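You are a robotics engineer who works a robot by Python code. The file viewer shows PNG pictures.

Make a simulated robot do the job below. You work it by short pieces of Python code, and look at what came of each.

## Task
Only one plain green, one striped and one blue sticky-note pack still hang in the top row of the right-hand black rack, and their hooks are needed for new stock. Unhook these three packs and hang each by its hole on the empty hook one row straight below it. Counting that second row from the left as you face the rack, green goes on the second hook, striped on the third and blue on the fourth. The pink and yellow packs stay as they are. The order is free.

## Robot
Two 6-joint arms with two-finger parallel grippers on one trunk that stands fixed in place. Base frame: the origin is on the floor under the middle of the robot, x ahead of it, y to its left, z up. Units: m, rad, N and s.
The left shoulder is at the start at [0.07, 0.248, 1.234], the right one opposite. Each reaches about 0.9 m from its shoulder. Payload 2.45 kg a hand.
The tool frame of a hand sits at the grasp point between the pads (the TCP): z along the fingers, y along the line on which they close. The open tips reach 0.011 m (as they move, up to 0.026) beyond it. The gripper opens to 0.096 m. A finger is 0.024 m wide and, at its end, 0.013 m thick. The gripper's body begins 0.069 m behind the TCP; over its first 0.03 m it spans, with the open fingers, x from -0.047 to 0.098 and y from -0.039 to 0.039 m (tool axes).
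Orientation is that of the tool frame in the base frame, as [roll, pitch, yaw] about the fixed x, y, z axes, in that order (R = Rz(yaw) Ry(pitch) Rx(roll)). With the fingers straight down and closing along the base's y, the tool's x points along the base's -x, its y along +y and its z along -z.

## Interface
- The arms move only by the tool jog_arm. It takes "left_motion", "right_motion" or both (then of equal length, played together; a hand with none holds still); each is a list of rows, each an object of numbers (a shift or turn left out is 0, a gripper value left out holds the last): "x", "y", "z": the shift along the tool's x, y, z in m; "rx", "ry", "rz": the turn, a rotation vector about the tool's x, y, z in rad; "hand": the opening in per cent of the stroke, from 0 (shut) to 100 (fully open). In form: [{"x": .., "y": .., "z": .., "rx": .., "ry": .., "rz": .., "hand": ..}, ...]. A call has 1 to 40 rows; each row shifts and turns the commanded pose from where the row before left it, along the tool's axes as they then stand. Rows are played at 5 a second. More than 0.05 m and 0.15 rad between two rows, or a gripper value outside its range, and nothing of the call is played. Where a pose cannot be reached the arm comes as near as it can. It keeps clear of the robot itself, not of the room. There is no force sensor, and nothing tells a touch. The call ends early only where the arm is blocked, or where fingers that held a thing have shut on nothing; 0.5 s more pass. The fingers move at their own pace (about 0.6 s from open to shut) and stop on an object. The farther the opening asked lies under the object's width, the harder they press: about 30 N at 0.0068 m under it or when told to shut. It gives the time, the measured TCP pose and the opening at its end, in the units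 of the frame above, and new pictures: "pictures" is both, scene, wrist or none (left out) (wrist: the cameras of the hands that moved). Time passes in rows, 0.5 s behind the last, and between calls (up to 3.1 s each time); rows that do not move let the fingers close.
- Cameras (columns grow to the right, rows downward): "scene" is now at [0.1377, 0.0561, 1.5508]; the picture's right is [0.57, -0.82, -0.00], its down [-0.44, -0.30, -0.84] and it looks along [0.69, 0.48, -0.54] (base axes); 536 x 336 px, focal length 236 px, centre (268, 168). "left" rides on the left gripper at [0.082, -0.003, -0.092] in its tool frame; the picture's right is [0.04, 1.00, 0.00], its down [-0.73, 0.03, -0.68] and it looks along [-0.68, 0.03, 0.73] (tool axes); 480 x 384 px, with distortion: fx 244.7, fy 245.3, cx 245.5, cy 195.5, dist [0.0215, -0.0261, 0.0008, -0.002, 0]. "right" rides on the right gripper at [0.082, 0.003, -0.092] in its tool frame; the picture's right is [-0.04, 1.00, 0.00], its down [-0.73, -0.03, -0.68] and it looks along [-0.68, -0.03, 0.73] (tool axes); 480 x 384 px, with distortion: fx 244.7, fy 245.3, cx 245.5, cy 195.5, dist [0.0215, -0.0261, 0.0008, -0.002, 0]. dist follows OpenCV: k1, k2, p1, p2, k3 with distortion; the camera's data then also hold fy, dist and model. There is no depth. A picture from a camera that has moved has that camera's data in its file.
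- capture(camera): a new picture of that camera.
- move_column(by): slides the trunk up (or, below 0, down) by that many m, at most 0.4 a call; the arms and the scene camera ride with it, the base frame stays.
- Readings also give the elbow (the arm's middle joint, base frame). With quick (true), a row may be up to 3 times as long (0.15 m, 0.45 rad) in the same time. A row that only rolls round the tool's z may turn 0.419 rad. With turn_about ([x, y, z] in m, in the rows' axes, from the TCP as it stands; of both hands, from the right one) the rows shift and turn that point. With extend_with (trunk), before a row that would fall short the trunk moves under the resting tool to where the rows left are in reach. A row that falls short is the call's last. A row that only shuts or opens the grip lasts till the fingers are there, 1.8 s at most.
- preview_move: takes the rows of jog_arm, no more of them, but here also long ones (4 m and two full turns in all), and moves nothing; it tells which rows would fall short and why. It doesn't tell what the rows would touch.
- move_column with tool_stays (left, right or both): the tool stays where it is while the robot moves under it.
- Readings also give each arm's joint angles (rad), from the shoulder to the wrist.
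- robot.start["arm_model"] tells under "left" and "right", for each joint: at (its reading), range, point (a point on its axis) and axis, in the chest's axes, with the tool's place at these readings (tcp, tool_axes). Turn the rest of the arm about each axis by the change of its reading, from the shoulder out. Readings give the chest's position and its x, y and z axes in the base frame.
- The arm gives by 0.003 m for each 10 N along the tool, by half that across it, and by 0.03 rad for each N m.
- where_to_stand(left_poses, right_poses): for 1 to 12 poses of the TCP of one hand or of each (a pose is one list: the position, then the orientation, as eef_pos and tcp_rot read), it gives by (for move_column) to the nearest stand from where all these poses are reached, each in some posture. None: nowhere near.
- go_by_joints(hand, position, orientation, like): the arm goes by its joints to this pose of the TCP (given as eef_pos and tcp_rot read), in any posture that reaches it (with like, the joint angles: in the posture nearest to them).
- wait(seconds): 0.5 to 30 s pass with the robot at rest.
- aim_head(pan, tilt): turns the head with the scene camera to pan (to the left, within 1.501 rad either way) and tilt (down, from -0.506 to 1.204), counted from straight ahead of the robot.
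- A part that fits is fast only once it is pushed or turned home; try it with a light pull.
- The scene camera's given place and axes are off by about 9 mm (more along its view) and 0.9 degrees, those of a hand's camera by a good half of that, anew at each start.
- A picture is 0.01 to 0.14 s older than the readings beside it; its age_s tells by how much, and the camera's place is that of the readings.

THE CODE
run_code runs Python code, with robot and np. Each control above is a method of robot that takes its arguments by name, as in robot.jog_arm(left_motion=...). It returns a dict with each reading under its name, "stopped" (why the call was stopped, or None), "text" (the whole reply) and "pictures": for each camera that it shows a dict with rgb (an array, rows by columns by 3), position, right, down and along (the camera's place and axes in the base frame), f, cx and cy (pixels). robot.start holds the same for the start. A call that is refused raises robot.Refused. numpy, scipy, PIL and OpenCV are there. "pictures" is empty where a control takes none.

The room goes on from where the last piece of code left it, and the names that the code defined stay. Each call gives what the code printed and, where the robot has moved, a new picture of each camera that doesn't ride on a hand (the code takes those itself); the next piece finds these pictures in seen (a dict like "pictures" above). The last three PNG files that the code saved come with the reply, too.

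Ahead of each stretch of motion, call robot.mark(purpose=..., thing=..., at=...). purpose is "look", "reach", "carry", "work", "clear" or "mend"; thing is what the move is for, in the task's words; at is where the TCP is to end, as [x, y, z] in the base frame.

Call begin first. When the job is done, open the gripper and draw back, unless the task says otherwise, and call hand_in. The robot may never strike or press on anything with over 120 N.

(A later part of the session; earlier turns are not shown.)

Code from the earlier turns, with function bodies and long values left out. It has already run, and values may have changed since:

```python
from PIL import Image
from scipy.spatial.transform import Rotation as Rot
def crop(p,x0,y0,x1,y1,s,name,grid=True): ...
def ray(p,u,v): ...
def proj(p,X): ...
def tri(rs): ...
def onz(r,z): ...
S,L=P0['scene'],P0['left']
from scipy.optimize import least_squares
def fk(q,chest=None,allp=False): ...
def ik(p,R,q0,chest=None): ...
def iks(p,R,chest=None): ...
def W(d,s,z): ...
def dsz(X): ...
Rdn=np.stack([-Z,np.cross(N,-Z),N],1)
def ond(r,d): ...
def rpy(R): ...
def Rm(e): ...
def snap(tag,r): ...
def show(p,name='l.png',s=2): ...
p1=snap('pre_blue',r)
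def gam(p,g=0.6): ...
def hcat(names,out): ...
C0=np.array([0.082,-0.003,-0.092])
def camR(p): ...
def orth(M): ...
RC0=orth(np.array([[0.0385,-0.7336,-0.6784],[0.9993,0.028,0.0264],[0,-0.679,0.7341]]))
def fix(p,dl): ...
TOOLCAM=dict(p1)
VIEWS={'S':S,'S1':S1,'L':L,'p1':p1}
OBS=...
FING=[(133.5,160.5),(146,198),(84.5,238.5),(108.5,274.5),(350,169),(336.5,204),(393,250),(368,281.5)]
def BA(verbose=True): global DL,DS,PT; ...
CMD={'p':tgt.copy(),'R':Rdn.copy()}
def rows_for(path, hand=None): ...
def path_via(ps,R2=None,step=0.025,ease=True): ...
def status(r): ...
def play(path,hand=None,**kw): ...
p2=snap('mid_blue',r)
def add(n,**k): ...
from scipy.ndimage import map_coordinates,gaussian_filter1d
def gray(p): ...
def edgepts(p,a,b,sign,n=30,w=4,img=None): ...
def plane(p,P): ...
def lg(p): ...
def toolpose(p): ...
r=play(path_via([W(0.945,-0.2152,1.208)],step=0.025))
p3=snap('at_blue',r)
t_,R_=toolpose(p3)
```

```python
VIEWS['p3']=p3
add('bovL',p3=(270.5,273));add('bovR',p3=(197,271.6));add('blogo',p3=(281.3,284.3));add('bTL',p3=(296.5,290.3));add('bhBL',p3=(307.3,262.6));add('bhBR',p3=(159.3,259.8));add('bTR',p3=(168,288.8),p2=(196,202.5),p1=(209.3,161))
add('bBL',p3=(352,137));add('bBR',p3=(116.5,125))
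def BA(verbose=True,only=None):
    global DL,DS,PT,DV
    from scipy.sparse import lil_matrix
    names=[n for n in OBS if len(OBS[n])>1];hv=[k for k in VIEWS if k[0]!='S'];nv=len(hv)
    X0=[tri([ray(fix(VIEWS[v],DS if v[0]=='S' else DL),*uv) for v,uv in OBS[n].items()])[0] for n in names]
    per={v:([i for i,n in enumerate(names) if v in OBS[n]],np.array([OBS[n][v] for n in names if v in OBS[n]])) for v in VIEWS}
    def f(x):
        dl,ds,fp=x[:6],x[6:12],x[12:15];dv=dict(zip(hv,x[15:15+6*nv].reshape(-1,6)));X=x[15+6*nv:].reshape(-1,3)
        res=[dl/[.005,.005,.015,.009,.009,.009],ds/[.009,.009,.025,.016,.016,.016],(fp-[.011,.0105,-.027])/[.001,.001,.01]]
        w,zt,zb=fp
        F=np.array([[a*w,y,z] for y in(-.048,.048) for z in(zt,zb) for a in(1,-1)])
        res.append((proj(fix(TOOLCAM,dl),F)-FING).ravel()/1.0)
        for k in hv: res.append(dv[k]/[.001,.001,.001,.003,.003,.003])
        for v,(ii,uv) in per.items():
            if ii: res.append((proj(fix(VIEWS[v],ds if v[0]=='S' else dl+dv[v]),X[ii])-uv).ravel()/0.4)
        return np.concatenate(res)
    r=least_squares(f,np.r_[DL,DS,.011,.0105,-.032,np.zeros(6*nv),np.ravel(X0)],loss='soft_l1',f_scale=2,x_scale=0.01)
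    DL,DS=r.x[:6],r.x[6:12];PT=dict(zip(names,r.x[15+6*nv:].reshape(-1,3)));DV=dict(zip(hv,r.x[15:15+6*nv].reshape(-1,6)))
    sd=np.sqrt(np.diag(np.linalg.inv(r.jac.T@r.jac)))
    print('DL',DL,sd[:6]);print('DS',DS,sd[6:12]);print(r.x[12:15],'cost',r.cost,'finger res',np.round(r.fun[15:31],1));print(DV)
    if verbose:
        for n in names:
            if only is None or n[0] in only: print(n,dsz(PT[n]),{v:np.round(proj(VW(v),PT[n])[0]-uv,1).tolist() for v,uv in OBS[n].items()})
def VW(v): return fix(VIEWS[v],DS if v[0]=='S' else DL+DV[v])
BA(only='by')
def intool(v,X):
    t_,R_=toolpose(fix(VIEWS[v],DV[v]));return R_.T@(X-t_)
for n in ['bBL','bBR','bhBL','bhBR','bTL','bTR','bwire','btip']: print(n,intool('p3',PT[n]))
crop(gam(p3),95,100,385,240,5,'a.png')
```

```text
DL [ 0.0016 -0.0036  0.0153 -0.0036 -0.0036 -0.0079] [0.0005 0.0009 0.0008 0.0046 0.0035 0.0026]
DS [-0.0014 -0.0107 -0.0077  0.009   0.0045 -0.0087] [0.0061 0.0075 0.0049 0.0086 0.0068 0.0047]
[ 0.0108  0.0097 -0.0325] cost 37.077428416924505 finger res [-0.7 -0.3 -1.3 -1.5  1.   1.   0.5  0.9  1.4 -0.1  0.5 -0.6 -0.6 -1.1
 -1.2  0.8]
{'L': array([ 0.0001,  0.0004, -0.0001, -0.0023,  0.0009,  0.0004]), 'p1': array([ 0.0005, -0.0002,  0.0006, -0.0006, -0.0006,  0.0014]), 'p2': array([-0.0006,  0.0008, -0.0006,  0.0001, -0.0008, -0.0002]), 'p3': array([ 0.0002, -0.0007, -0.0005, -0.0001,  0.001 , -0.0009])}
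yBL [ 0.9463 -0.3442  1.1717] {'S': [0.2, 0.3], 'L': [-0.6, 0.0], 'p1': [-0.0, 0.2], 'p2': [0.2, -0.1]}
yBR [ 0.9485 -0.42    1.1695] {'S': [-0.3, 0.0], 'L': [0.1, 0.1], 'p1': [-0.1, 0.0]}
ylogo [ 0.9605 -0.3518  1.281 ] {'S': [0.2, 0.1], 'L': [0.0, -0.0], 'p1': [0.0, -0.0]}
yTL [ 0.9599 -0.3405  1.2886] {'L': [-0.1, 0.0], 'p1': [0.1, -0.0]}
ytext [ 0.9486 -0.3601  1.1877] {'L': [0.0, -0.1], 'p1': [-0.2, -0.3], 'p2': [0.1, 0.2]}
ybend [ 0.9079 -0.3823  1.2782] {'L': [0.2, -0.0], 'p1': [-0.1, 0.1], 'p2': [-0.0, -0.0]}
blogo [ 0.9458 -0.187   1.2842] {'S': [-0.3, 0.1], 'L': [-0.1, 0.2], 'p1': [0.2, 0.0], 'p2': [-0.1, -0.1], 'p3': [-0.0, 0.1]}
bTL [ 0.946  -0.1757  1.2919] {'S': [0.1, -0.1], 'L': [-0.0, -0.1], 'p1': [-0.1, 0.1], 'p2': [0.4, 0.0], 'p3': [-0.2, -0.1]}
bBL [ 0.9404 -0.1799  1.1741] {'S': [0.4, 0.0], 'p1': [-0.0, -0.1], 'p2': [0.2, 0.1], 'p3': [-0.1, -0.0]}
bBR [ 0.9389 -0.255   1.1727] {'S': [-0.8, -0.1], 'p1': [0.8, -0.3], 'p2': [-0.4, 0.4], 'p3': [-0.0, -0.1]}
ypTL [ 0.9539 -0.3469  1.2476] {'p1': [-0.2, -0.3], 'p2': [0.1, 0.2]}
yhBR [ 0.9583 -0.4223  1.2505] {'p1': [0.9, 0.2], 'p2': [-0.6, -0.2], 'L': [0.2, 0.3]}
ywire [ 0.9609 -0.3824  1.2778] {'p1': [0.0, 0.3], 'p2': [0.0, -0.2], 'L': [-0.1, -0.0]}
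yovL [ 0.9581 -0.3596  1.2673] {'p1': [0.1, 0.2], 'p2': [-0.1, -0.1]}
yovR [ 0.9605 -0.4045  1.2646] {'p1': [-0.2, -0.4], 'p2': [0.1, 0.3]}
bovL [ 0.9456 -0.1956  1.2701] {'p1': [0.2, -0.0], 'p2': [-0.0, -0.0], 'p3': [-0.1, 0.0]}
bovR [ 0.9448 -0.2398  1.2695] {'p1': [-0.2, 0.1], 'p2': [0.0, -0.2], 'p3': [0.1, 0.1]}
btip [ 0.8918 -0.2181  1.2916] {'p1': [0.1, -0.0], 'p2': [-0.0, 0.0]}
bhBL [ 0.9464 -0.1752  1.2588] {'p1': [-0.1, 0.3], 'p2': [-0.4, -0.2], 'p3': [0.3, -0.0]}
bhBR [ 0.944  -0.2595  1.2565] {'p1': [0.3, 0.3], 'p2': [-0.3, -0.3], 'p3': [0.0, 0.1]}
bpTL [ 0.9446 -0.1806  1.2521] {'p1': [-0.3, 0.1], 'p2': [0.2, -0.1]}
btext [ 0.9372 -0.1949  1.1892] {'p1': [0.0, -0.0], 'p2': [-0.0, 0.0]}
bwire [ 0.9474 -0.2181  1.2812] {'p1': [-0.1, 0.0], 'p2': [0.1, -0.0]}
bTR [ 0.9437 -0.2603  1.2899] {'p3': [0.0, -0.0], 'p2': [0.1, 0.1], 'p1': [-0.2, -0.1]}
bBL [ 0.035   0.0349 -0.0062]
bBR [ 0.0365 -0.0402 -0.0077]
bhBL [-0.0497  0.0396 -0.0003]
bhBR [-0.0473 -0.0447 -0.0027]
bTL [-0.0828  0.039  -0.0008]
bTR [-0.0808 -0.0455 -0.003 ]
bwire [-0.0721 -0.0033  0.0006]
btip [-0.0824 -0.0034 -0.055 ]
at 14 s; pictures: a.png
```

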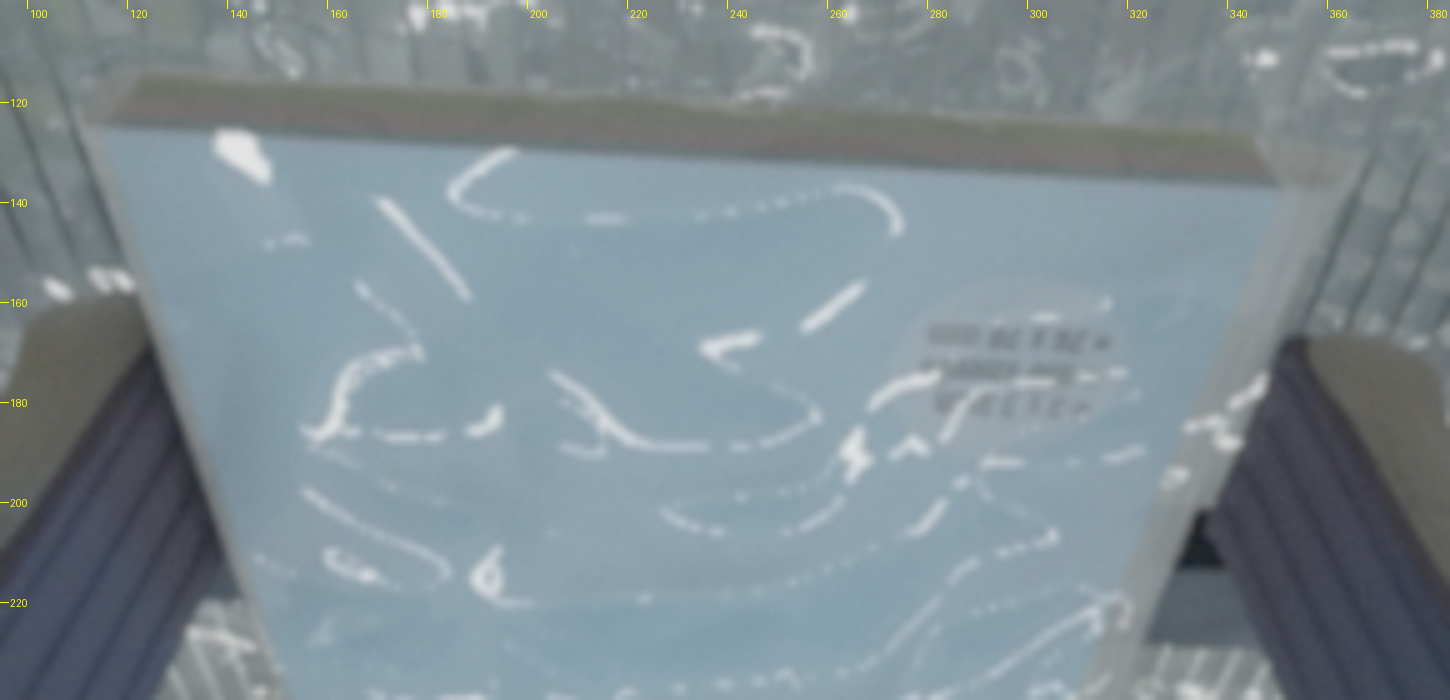

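```python
pth=path_via([W(0.945,-0.2182,1.208)]);pth=pth+[pth[-1]]*2
r=play(pth,hand=82)
p4=snap('grip_blue',r);show(p4,'l.png');crop(gam(p4),130,220,360,360,6,'a.png')
```

```text
t 14.8 stopped None tcp [ 0.9467 -0.2189  1.2082] cmd [ 0.945  -0.2182  1.208 ] roterr [-0.0006  0.0008 -0.0001] gap 0.0839 chest [0.0054, -0.0004, 1.2344] q [2.053, 0.227, 0.0, 1.127, 0.778, 0.895, -0.675]
at 15 s; pictures: scene, l.png, a.png
```

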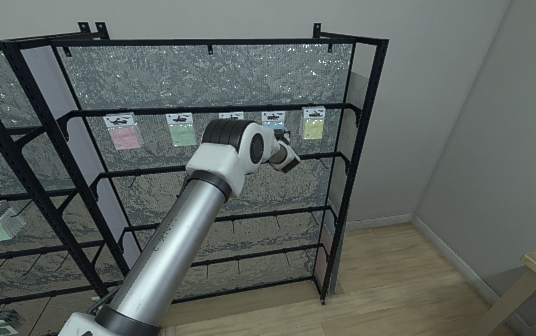

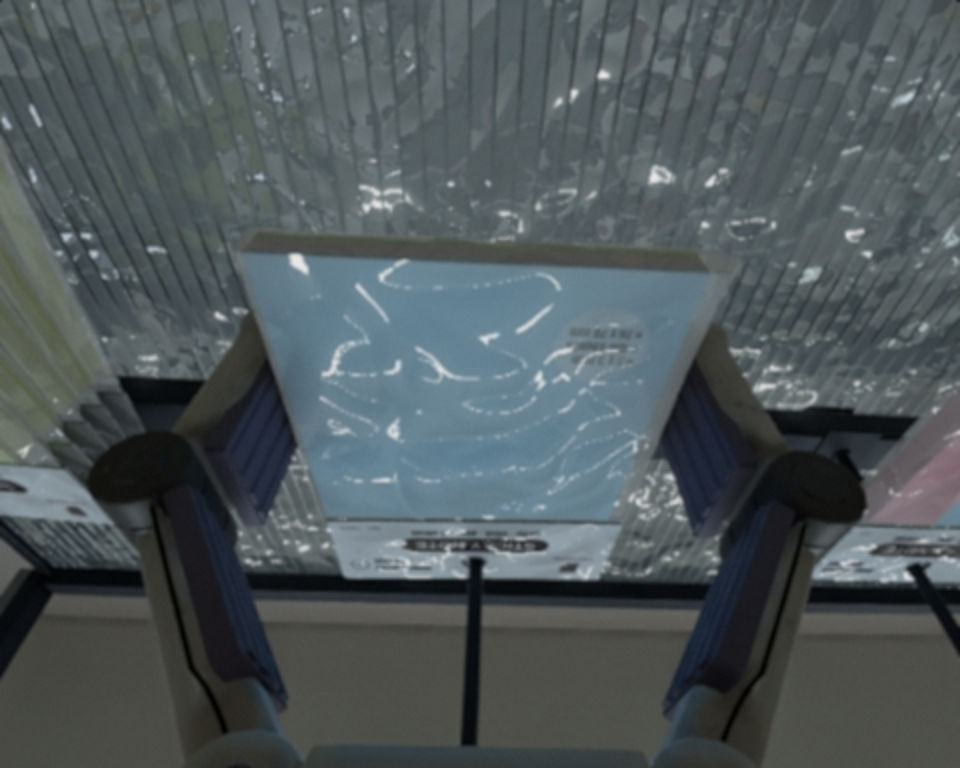

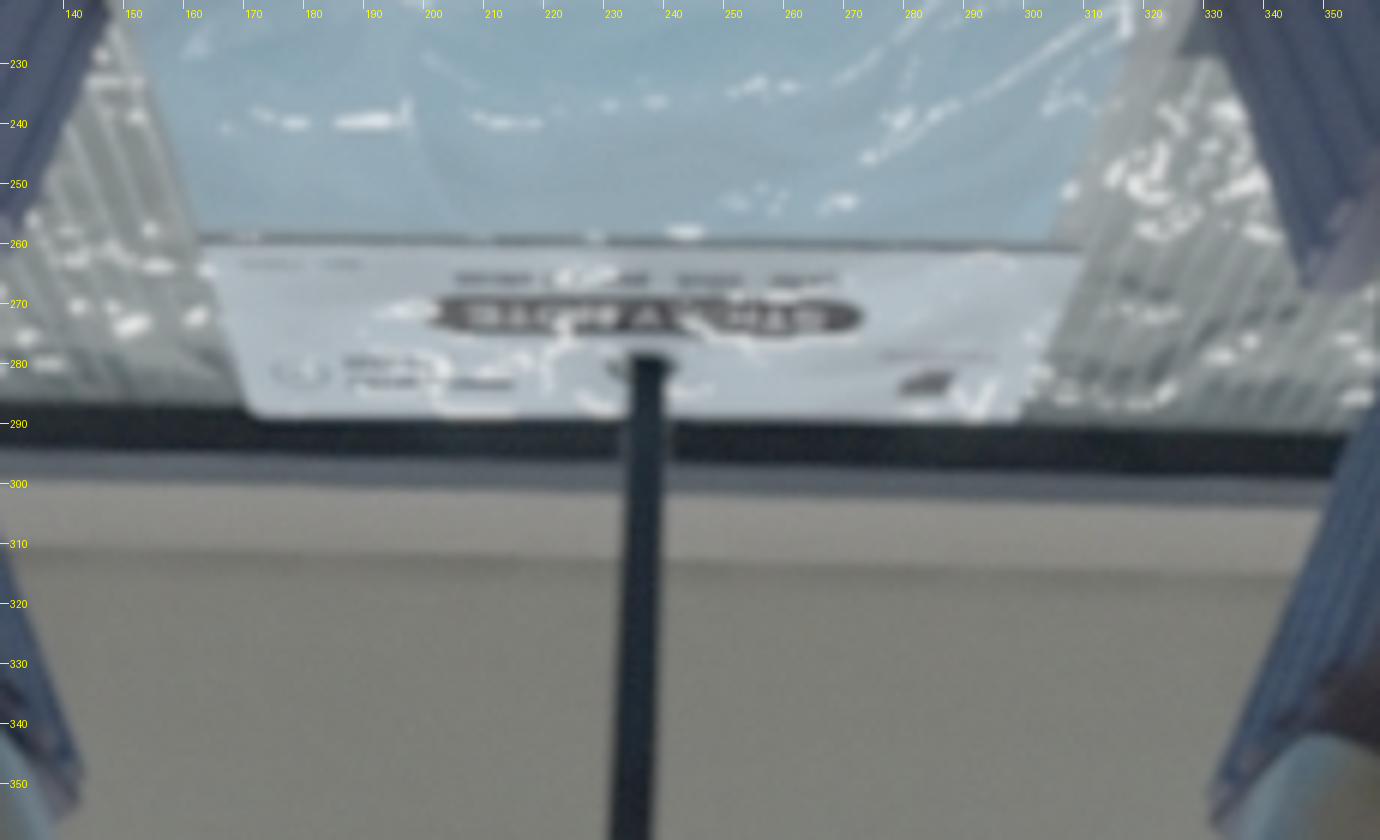

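```python
TC=fix(TOOLCAM,DL)
H=onz(ray(TC,236.7,280.7),-0.0018);print('hole in tool',H)
def Rp(th): return Rdn@Rot.from_rotvec([0,th,0]).as_matrix()   # fingers pitched down by th
print(dsz(Rp(.3)[:,2]))
def hole_path(keys,H,n):
    # keys: list of (hole position, pitch); n: rows for each leg
    out=[];h0=CMD['p']+CMD['R']@H;th0=Rot.from_matrix(Rdn.T@CMD['R']).as_rotvec()[1]
    for (h1,th1),k in zip(keys,n):
        for u in np.arange(1,k+1)/k:
            R=Rp(th0+(th1-th0)*u);out.append((h0+(h1-h0)*u-R@H,R))
        h0,th0=h1,th1
    return out
h0=CMD['p']+CMD['R']@H;print(dsz(h0));hb0=h0.copy()
robot.mark(purpose='carry',thing='blue sticky-note pack',at=W(0.935,-0.259,0.98).tolist())
TH=0.26
r=play(hole_path([(h0+W(-0.003,0.0003,0.0018),0.02),(h0+W(-0.036,0.0003,0.002),TH)],H,[1,6]))
p5=snap('bend_blue',r);show(p5,'l.png');crop(gam(p5),160,240,320,360,8,'a.png')
t_,R_=toolpose(p5);print(dsz(t_+R_@H),dsz(p5['tcp']+p5['R']@H),dsz(CMD['p']+CMD['R']@H),proj(fix(p5,DL),PT['btip']))
```

```text
hole in tool [-0.0703 -0.0012 -0.0018]
[ 0.9553 -0.     -0.2955]
[ 0.9432 -0.2194  1.2783]
t 16.5 stopped None tcp [ 0.8906 -0.2183  1.2116] cmd [ 0.8909 -0.2179  1.2119] roterr [ 0.0031 -0.0052  0.0012] gap 0.0839 chest [0.0054, -0.0006, 1.2343] q [2.244, 0.187, 0.0, 1.353, 1.038, 0.77, -0.834]
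[ 0.9081 -0.22    1.2818] [ 0.9066 -0.2195  1.2801] [ 0.9072 -0.2191  1.2803] [[238.4567 314.4365]]
at 17 s; pictures: scene, l.png, a.png
```

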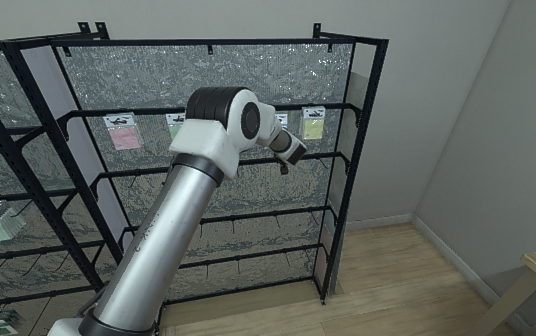

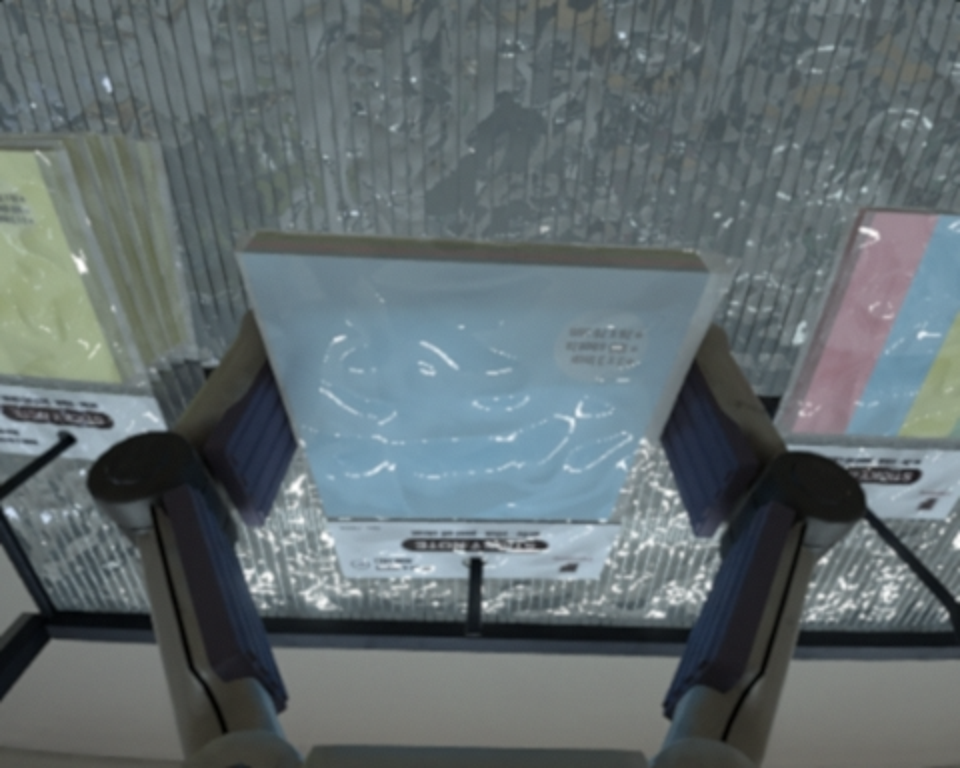

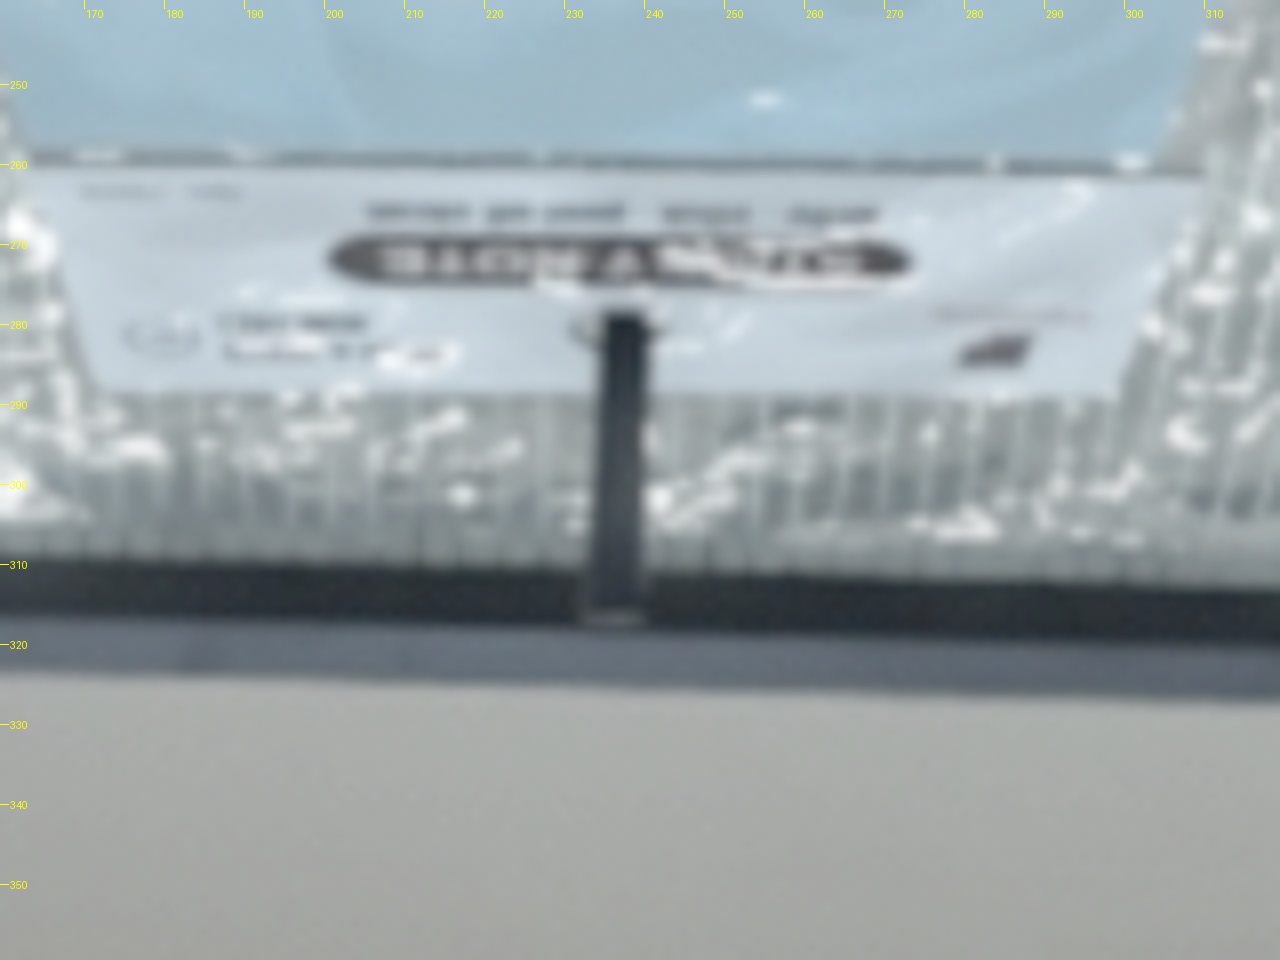

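```python
def hole(): return CMD['p']+CMD['R']@H
UP=W(-np.cos(np.radians(35)),0,np.sin(np.radians(35)))
h=hole()
r=play(hole_path([(h+UP*0.024,TH),(h+UP*0.024+W(-0.026,-0.002,0.002),TH)],H,[5,2]))
p6=snap('off_blue',r);show(p6,'l.png')
```

```text
t 18.3 stopped None tcp [ 0.8439 -0.2203  1.2273] cmd [ 0.8452 -0.2199  1.2277] roterr [ 0.004  -0.0032  0.0017] gap 0.0839 chest [0.0051, -0.0015, 1.2336] q [2.346, 0.127, 0.0, 1.529, 1.044, 0.827, -0.763]
at 18 s; pictures: scene, l.png
```

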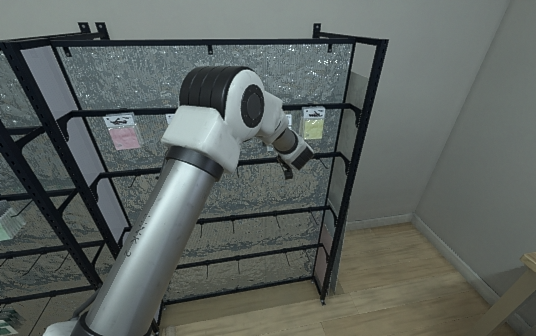

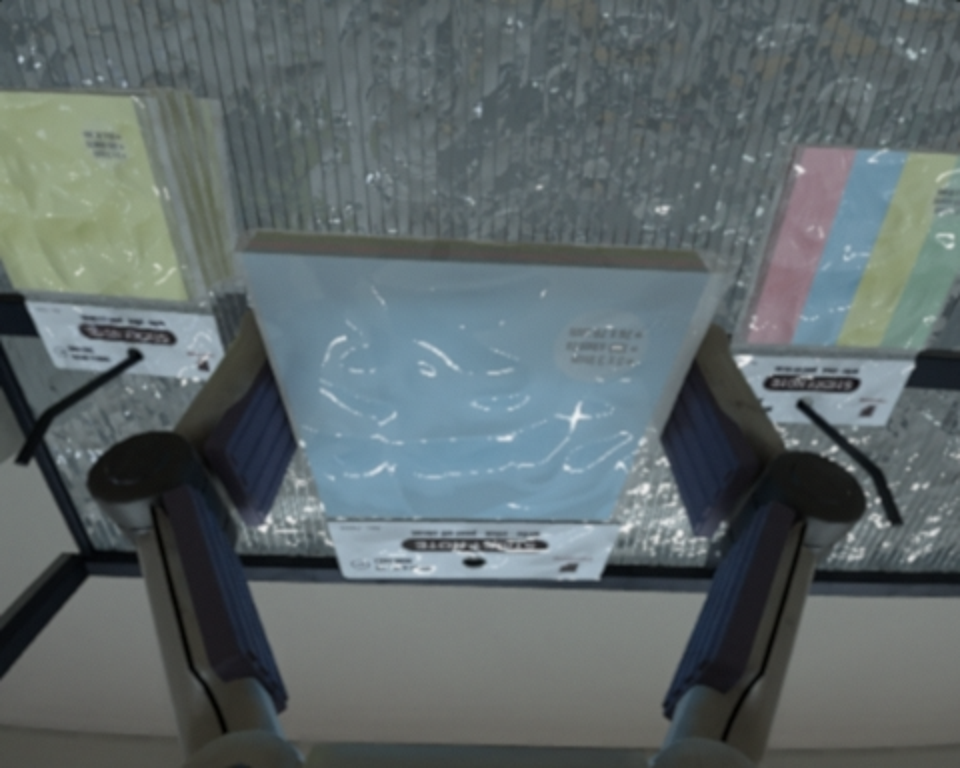

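```python
def column(by):
    global r
    z0=r['chest position'][2]
    r=robot.move_column(by=by);CMD['p']=CMD['p']+[0,0,by];status(r);print('dz',r['chest position'][2]-z0);return r
r=column(-0.098)
p7=snap('A_blue',r);show(p7,'l.png')
crop(p6,0,140,130,250,6,'c1.png');crop(p6,360,160,480,275,6,'c2.png');hcat(['c1.png','c2.png'],'a.png')
```

```text
t 20.1 stopped None tcp [ 0.8445 -0.2201  1.1306] cmd [ 0.8452 -0.2199  1.1297] roterr [ 0.006  -0.0052  0.0017] gap 0.0839 chest [0.0032, 0.001, 1.1366] q [2.344, 0.127, 0.0, 1.529, 1.044, 0.827, -0.761]
dz -0.09699999999999998
at 20 s; pictures: scene, l.png, a.png
```

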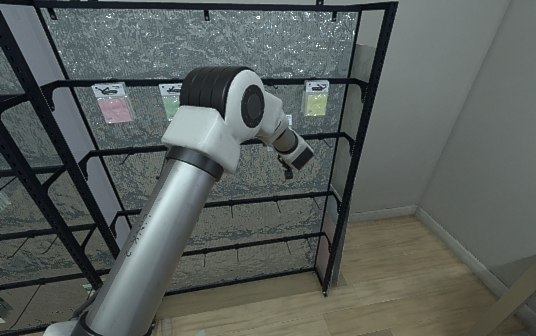

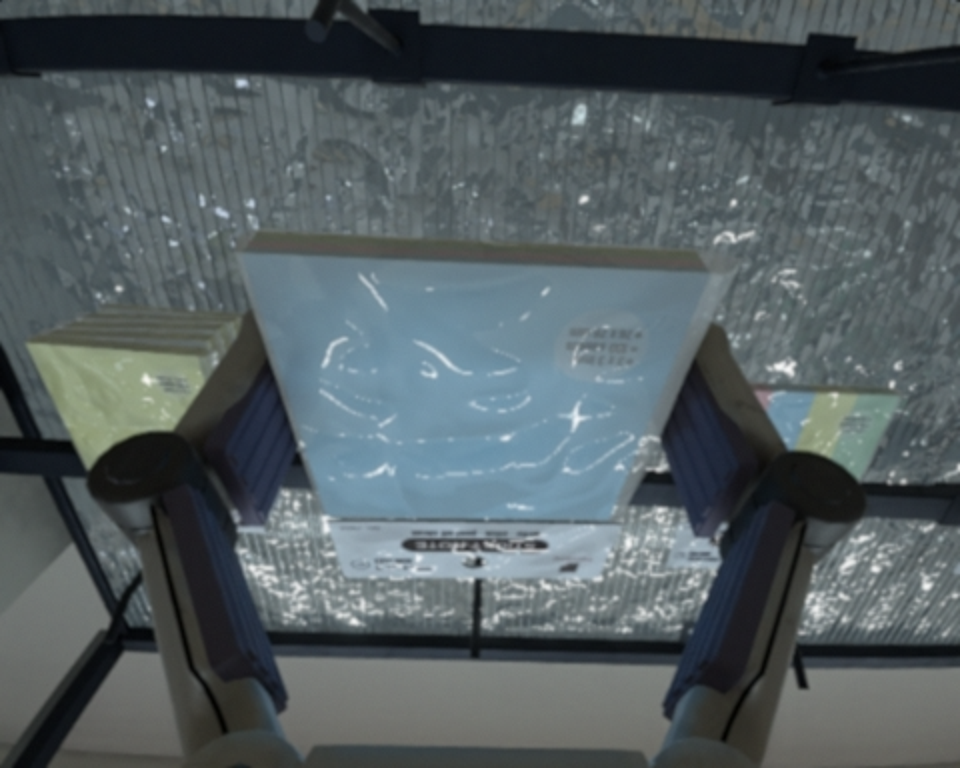

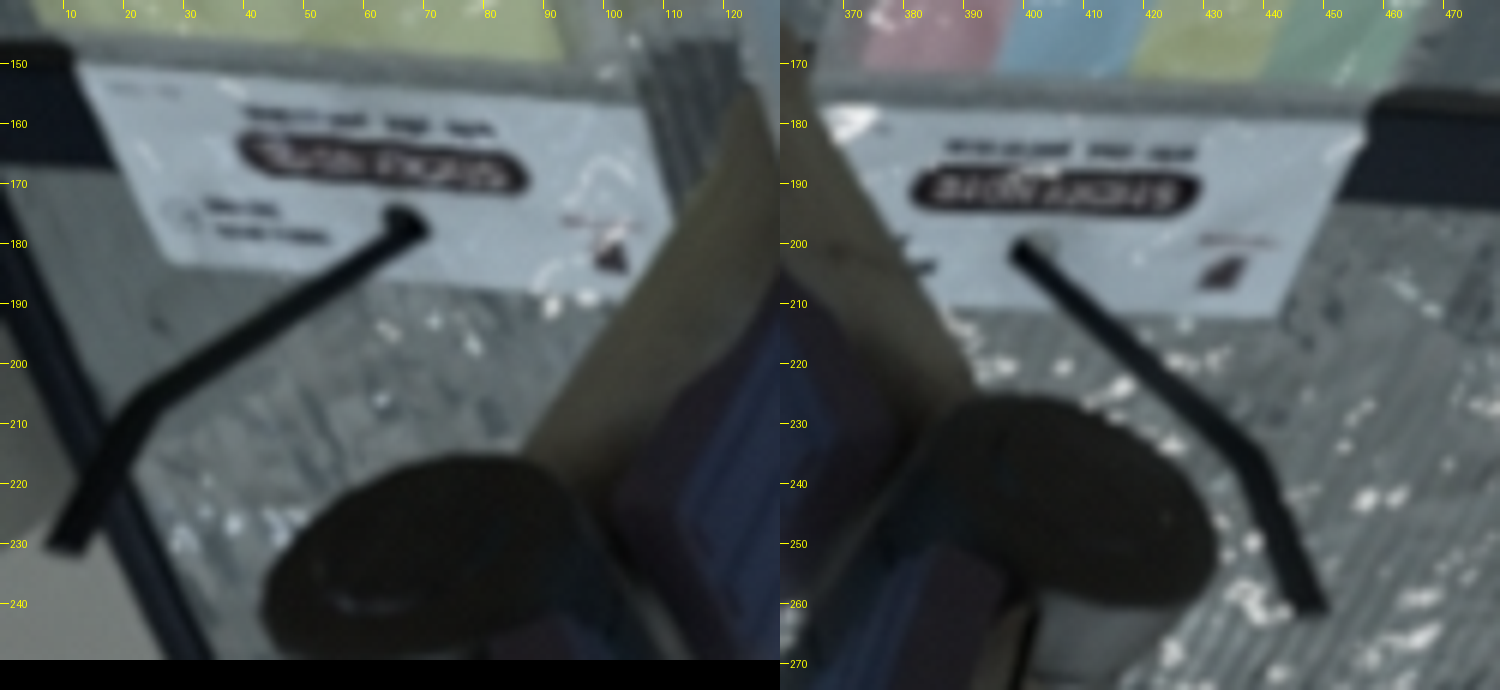

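```python
S2=seen['scene']
print(dsz(ond(ray(fix(p7,DL),158,15.5),0.892)))
r=play(hole_path([(W(0.864,-0.259,1.162),TH)],H,[4]))
p8=snap('B_blue',r);show(p8,'l.png')
crop(gam(p7,.45),135,0,235,60,12,'a.png');crop(gam(p8,.45),195,45,295,120,12,'b.png')
```

```text
[ 0.892  -0.2624  1.0589]
t 21.5 stopped None tcp [ 0.8451 -0.258   1.0922] cmd [ 0.8477 -0.2578  1.0936] roterr [ 0.005  -0.0032  0.0017] gap 0.0839 chest [0.0044, -0.0012, 1.1362] q [2.224, 0.059, 0.0, 1.414, 1.103, 0.827, -0.749]
at 21 s; pictures: scene, l.png, a.png, b.png
```

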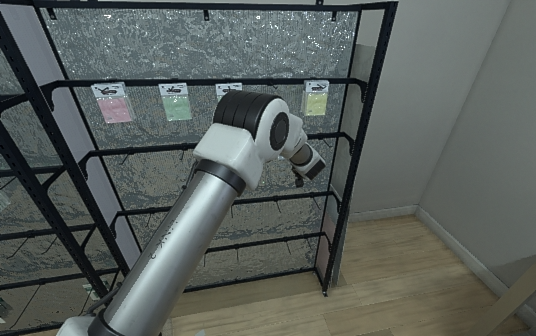

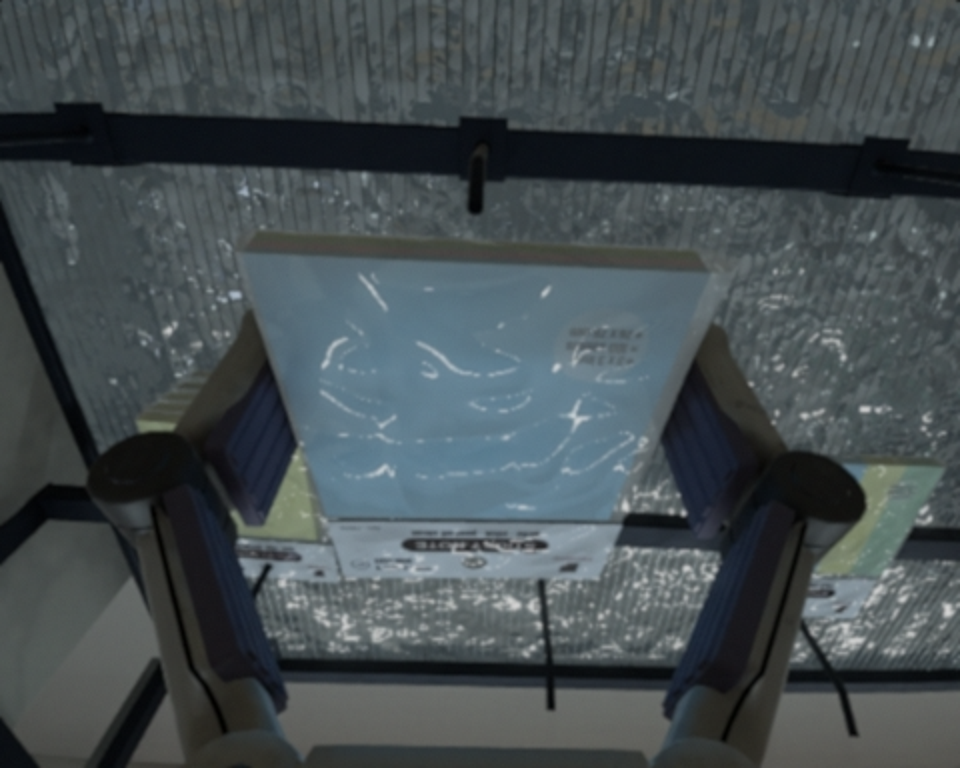

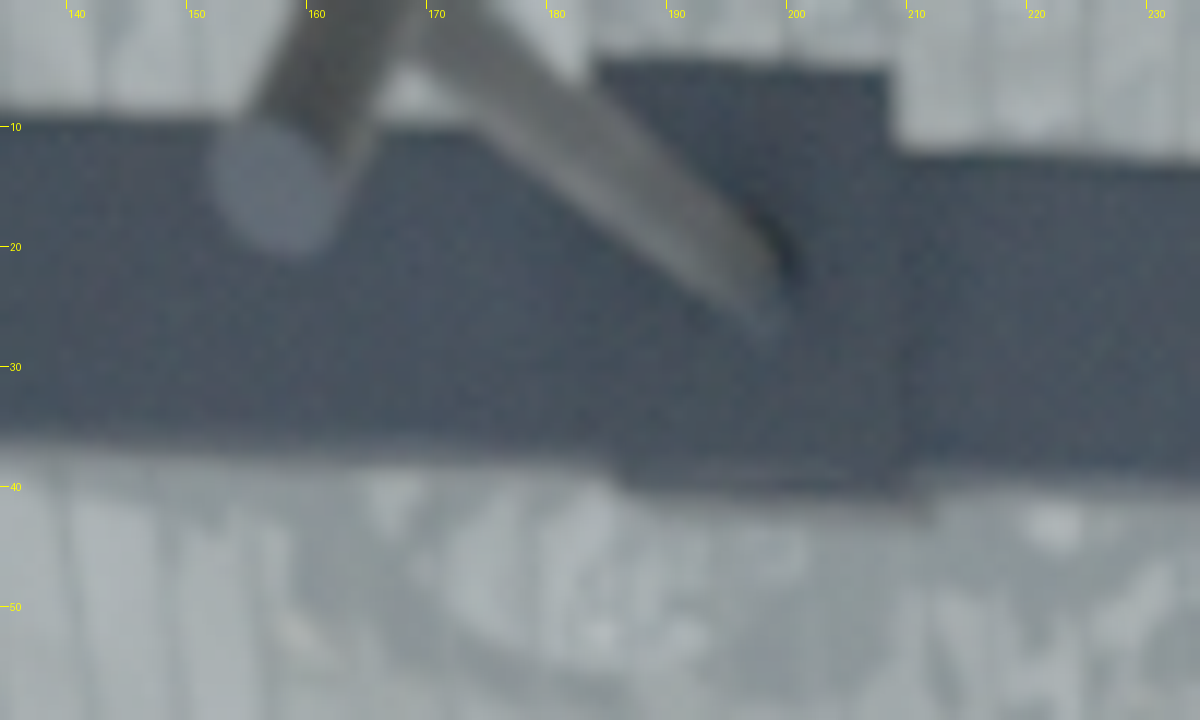

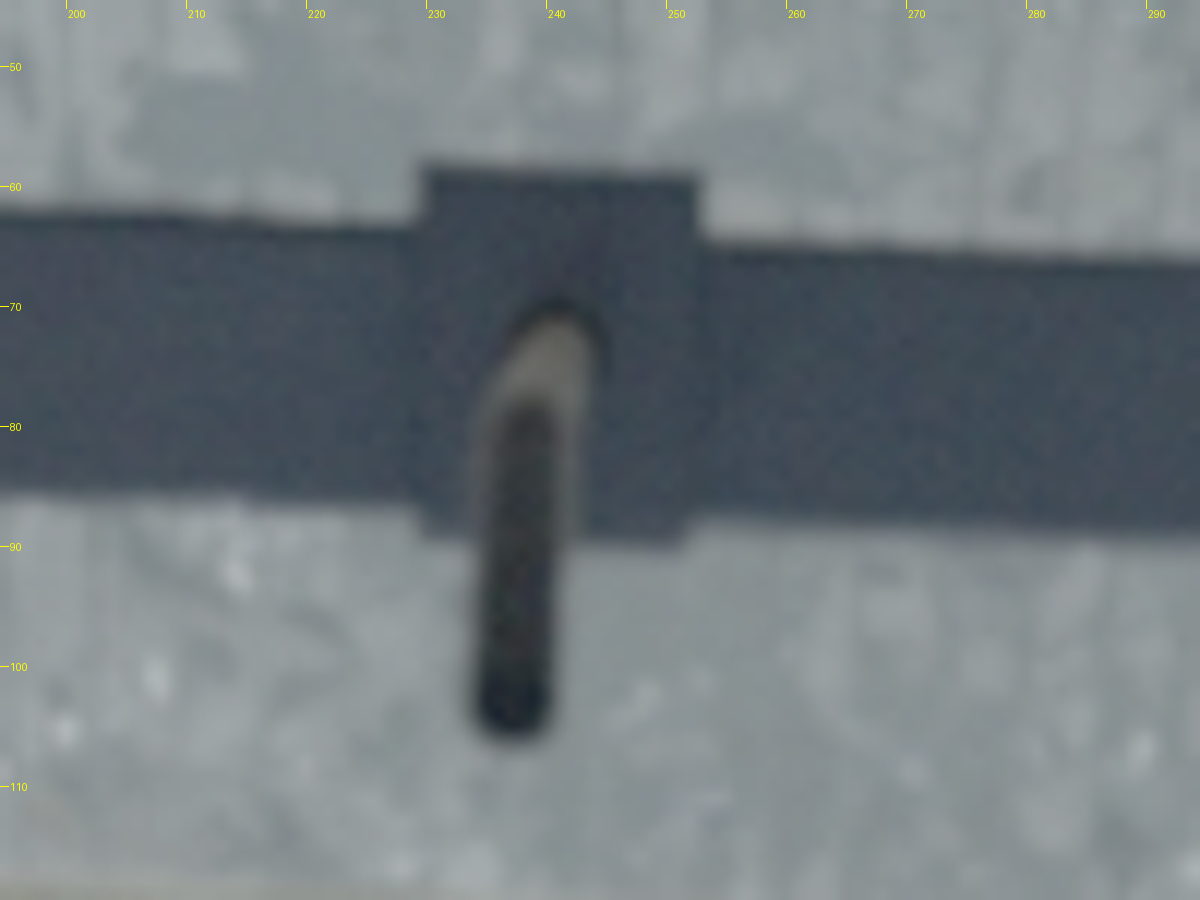

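```python
from PIL import ImageDraw
def sheet(items,name,h=14,s=10,cols=5,g=.55):
    w=(2*h+1)*s;rows=(len(items)+cols-1)//cols;o=Image.new('RGB',(cols*(w+4),rows*(w+4)))
    for i,(lab,p,(u,v)) in enumerate(items):
        u,v=int(round(u)),int(round(v))
        im=Image.fromarray(gam(p,g).astype(np.uint8)).crop((u-h,v-h,u+h+1,v+h+1)).resize((w,w),Image.BICUBIC);d=ImageDraw.Draw(im)
        for a in range(-(h//5)*5,h+1,5):
            for b in range(-(h//5)*5,h+1,5):
                X,Y=(h+a+.5)*s,(h+b+.5)*s;k=4 if a==b==0 else 1
                d.line([(X-k,Y),(X+k,Y)],fill=(255,0,0));d.line([(X,Y-k),(X,Y+k)],fill=(255,0,0))
        d.text((3,2),f'{lab} ({u},{v})',fill=(255,255,0))
        o.paste(im,((i%cols)*(w+4),(i//cols)*(w+4)))
    o.save(name)
sheet([('p7 btip',p7,(237,328)),('p7 stip',p7,(402,343)),('p7 yBR',p7,(13,171)),('p7 sBL',p7,(448,196)),('p7 ytext',p7,(86,191)),
('p7 c3R',p7,(404,17)),('p7 c3L',p7,(428,19)),('p7 stext',p7,(427,212)),('p7 s2b',p7,(407,196)),('p7 s3b',p7,(428,196)),
('p8 btip',p8,(275,354)),('p8 stip',p8,(427,367)),('p8 yBR',p8,(69,210)),('p8 sBL',p8,(471,232)),('p8 ylogo',p8,(160,286)),
('p8 c3R',p8,(432,68)),('p8 c3L',p8,(454,70)),('p8 stext',p8,(450,246)),('p8 s2b',p8,(433,232)),('p8 s3b',p8,(452,232))],'a.png')
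sheet([('p6 yBL',p6,(65,48)),('p6 ytext',p6,(52,73)),('p6 s1b',p6,(428,75)),('p6 s2b',p6,(454,76)),('p6 sBR',p6,(403,74)),
('p1 s2b',p1,(394,74)),('p1 s3b',p1,(413,75)),('p1 stext',p1,(410,91)),('p5 s1b',p5,(467,107)),('p5 slogo',p5,(463,252)),('p5 yBL',p5,(17,76)),('p5 yovL',p5,(57,211)),('p5 sovL',p5,(459,238)),('p5 s1t',p5,(424,217)),('p5 ypTL',p5,(61,191))],'b.png')
```

```text
at 21 s; pictures: a.png, b.png
```

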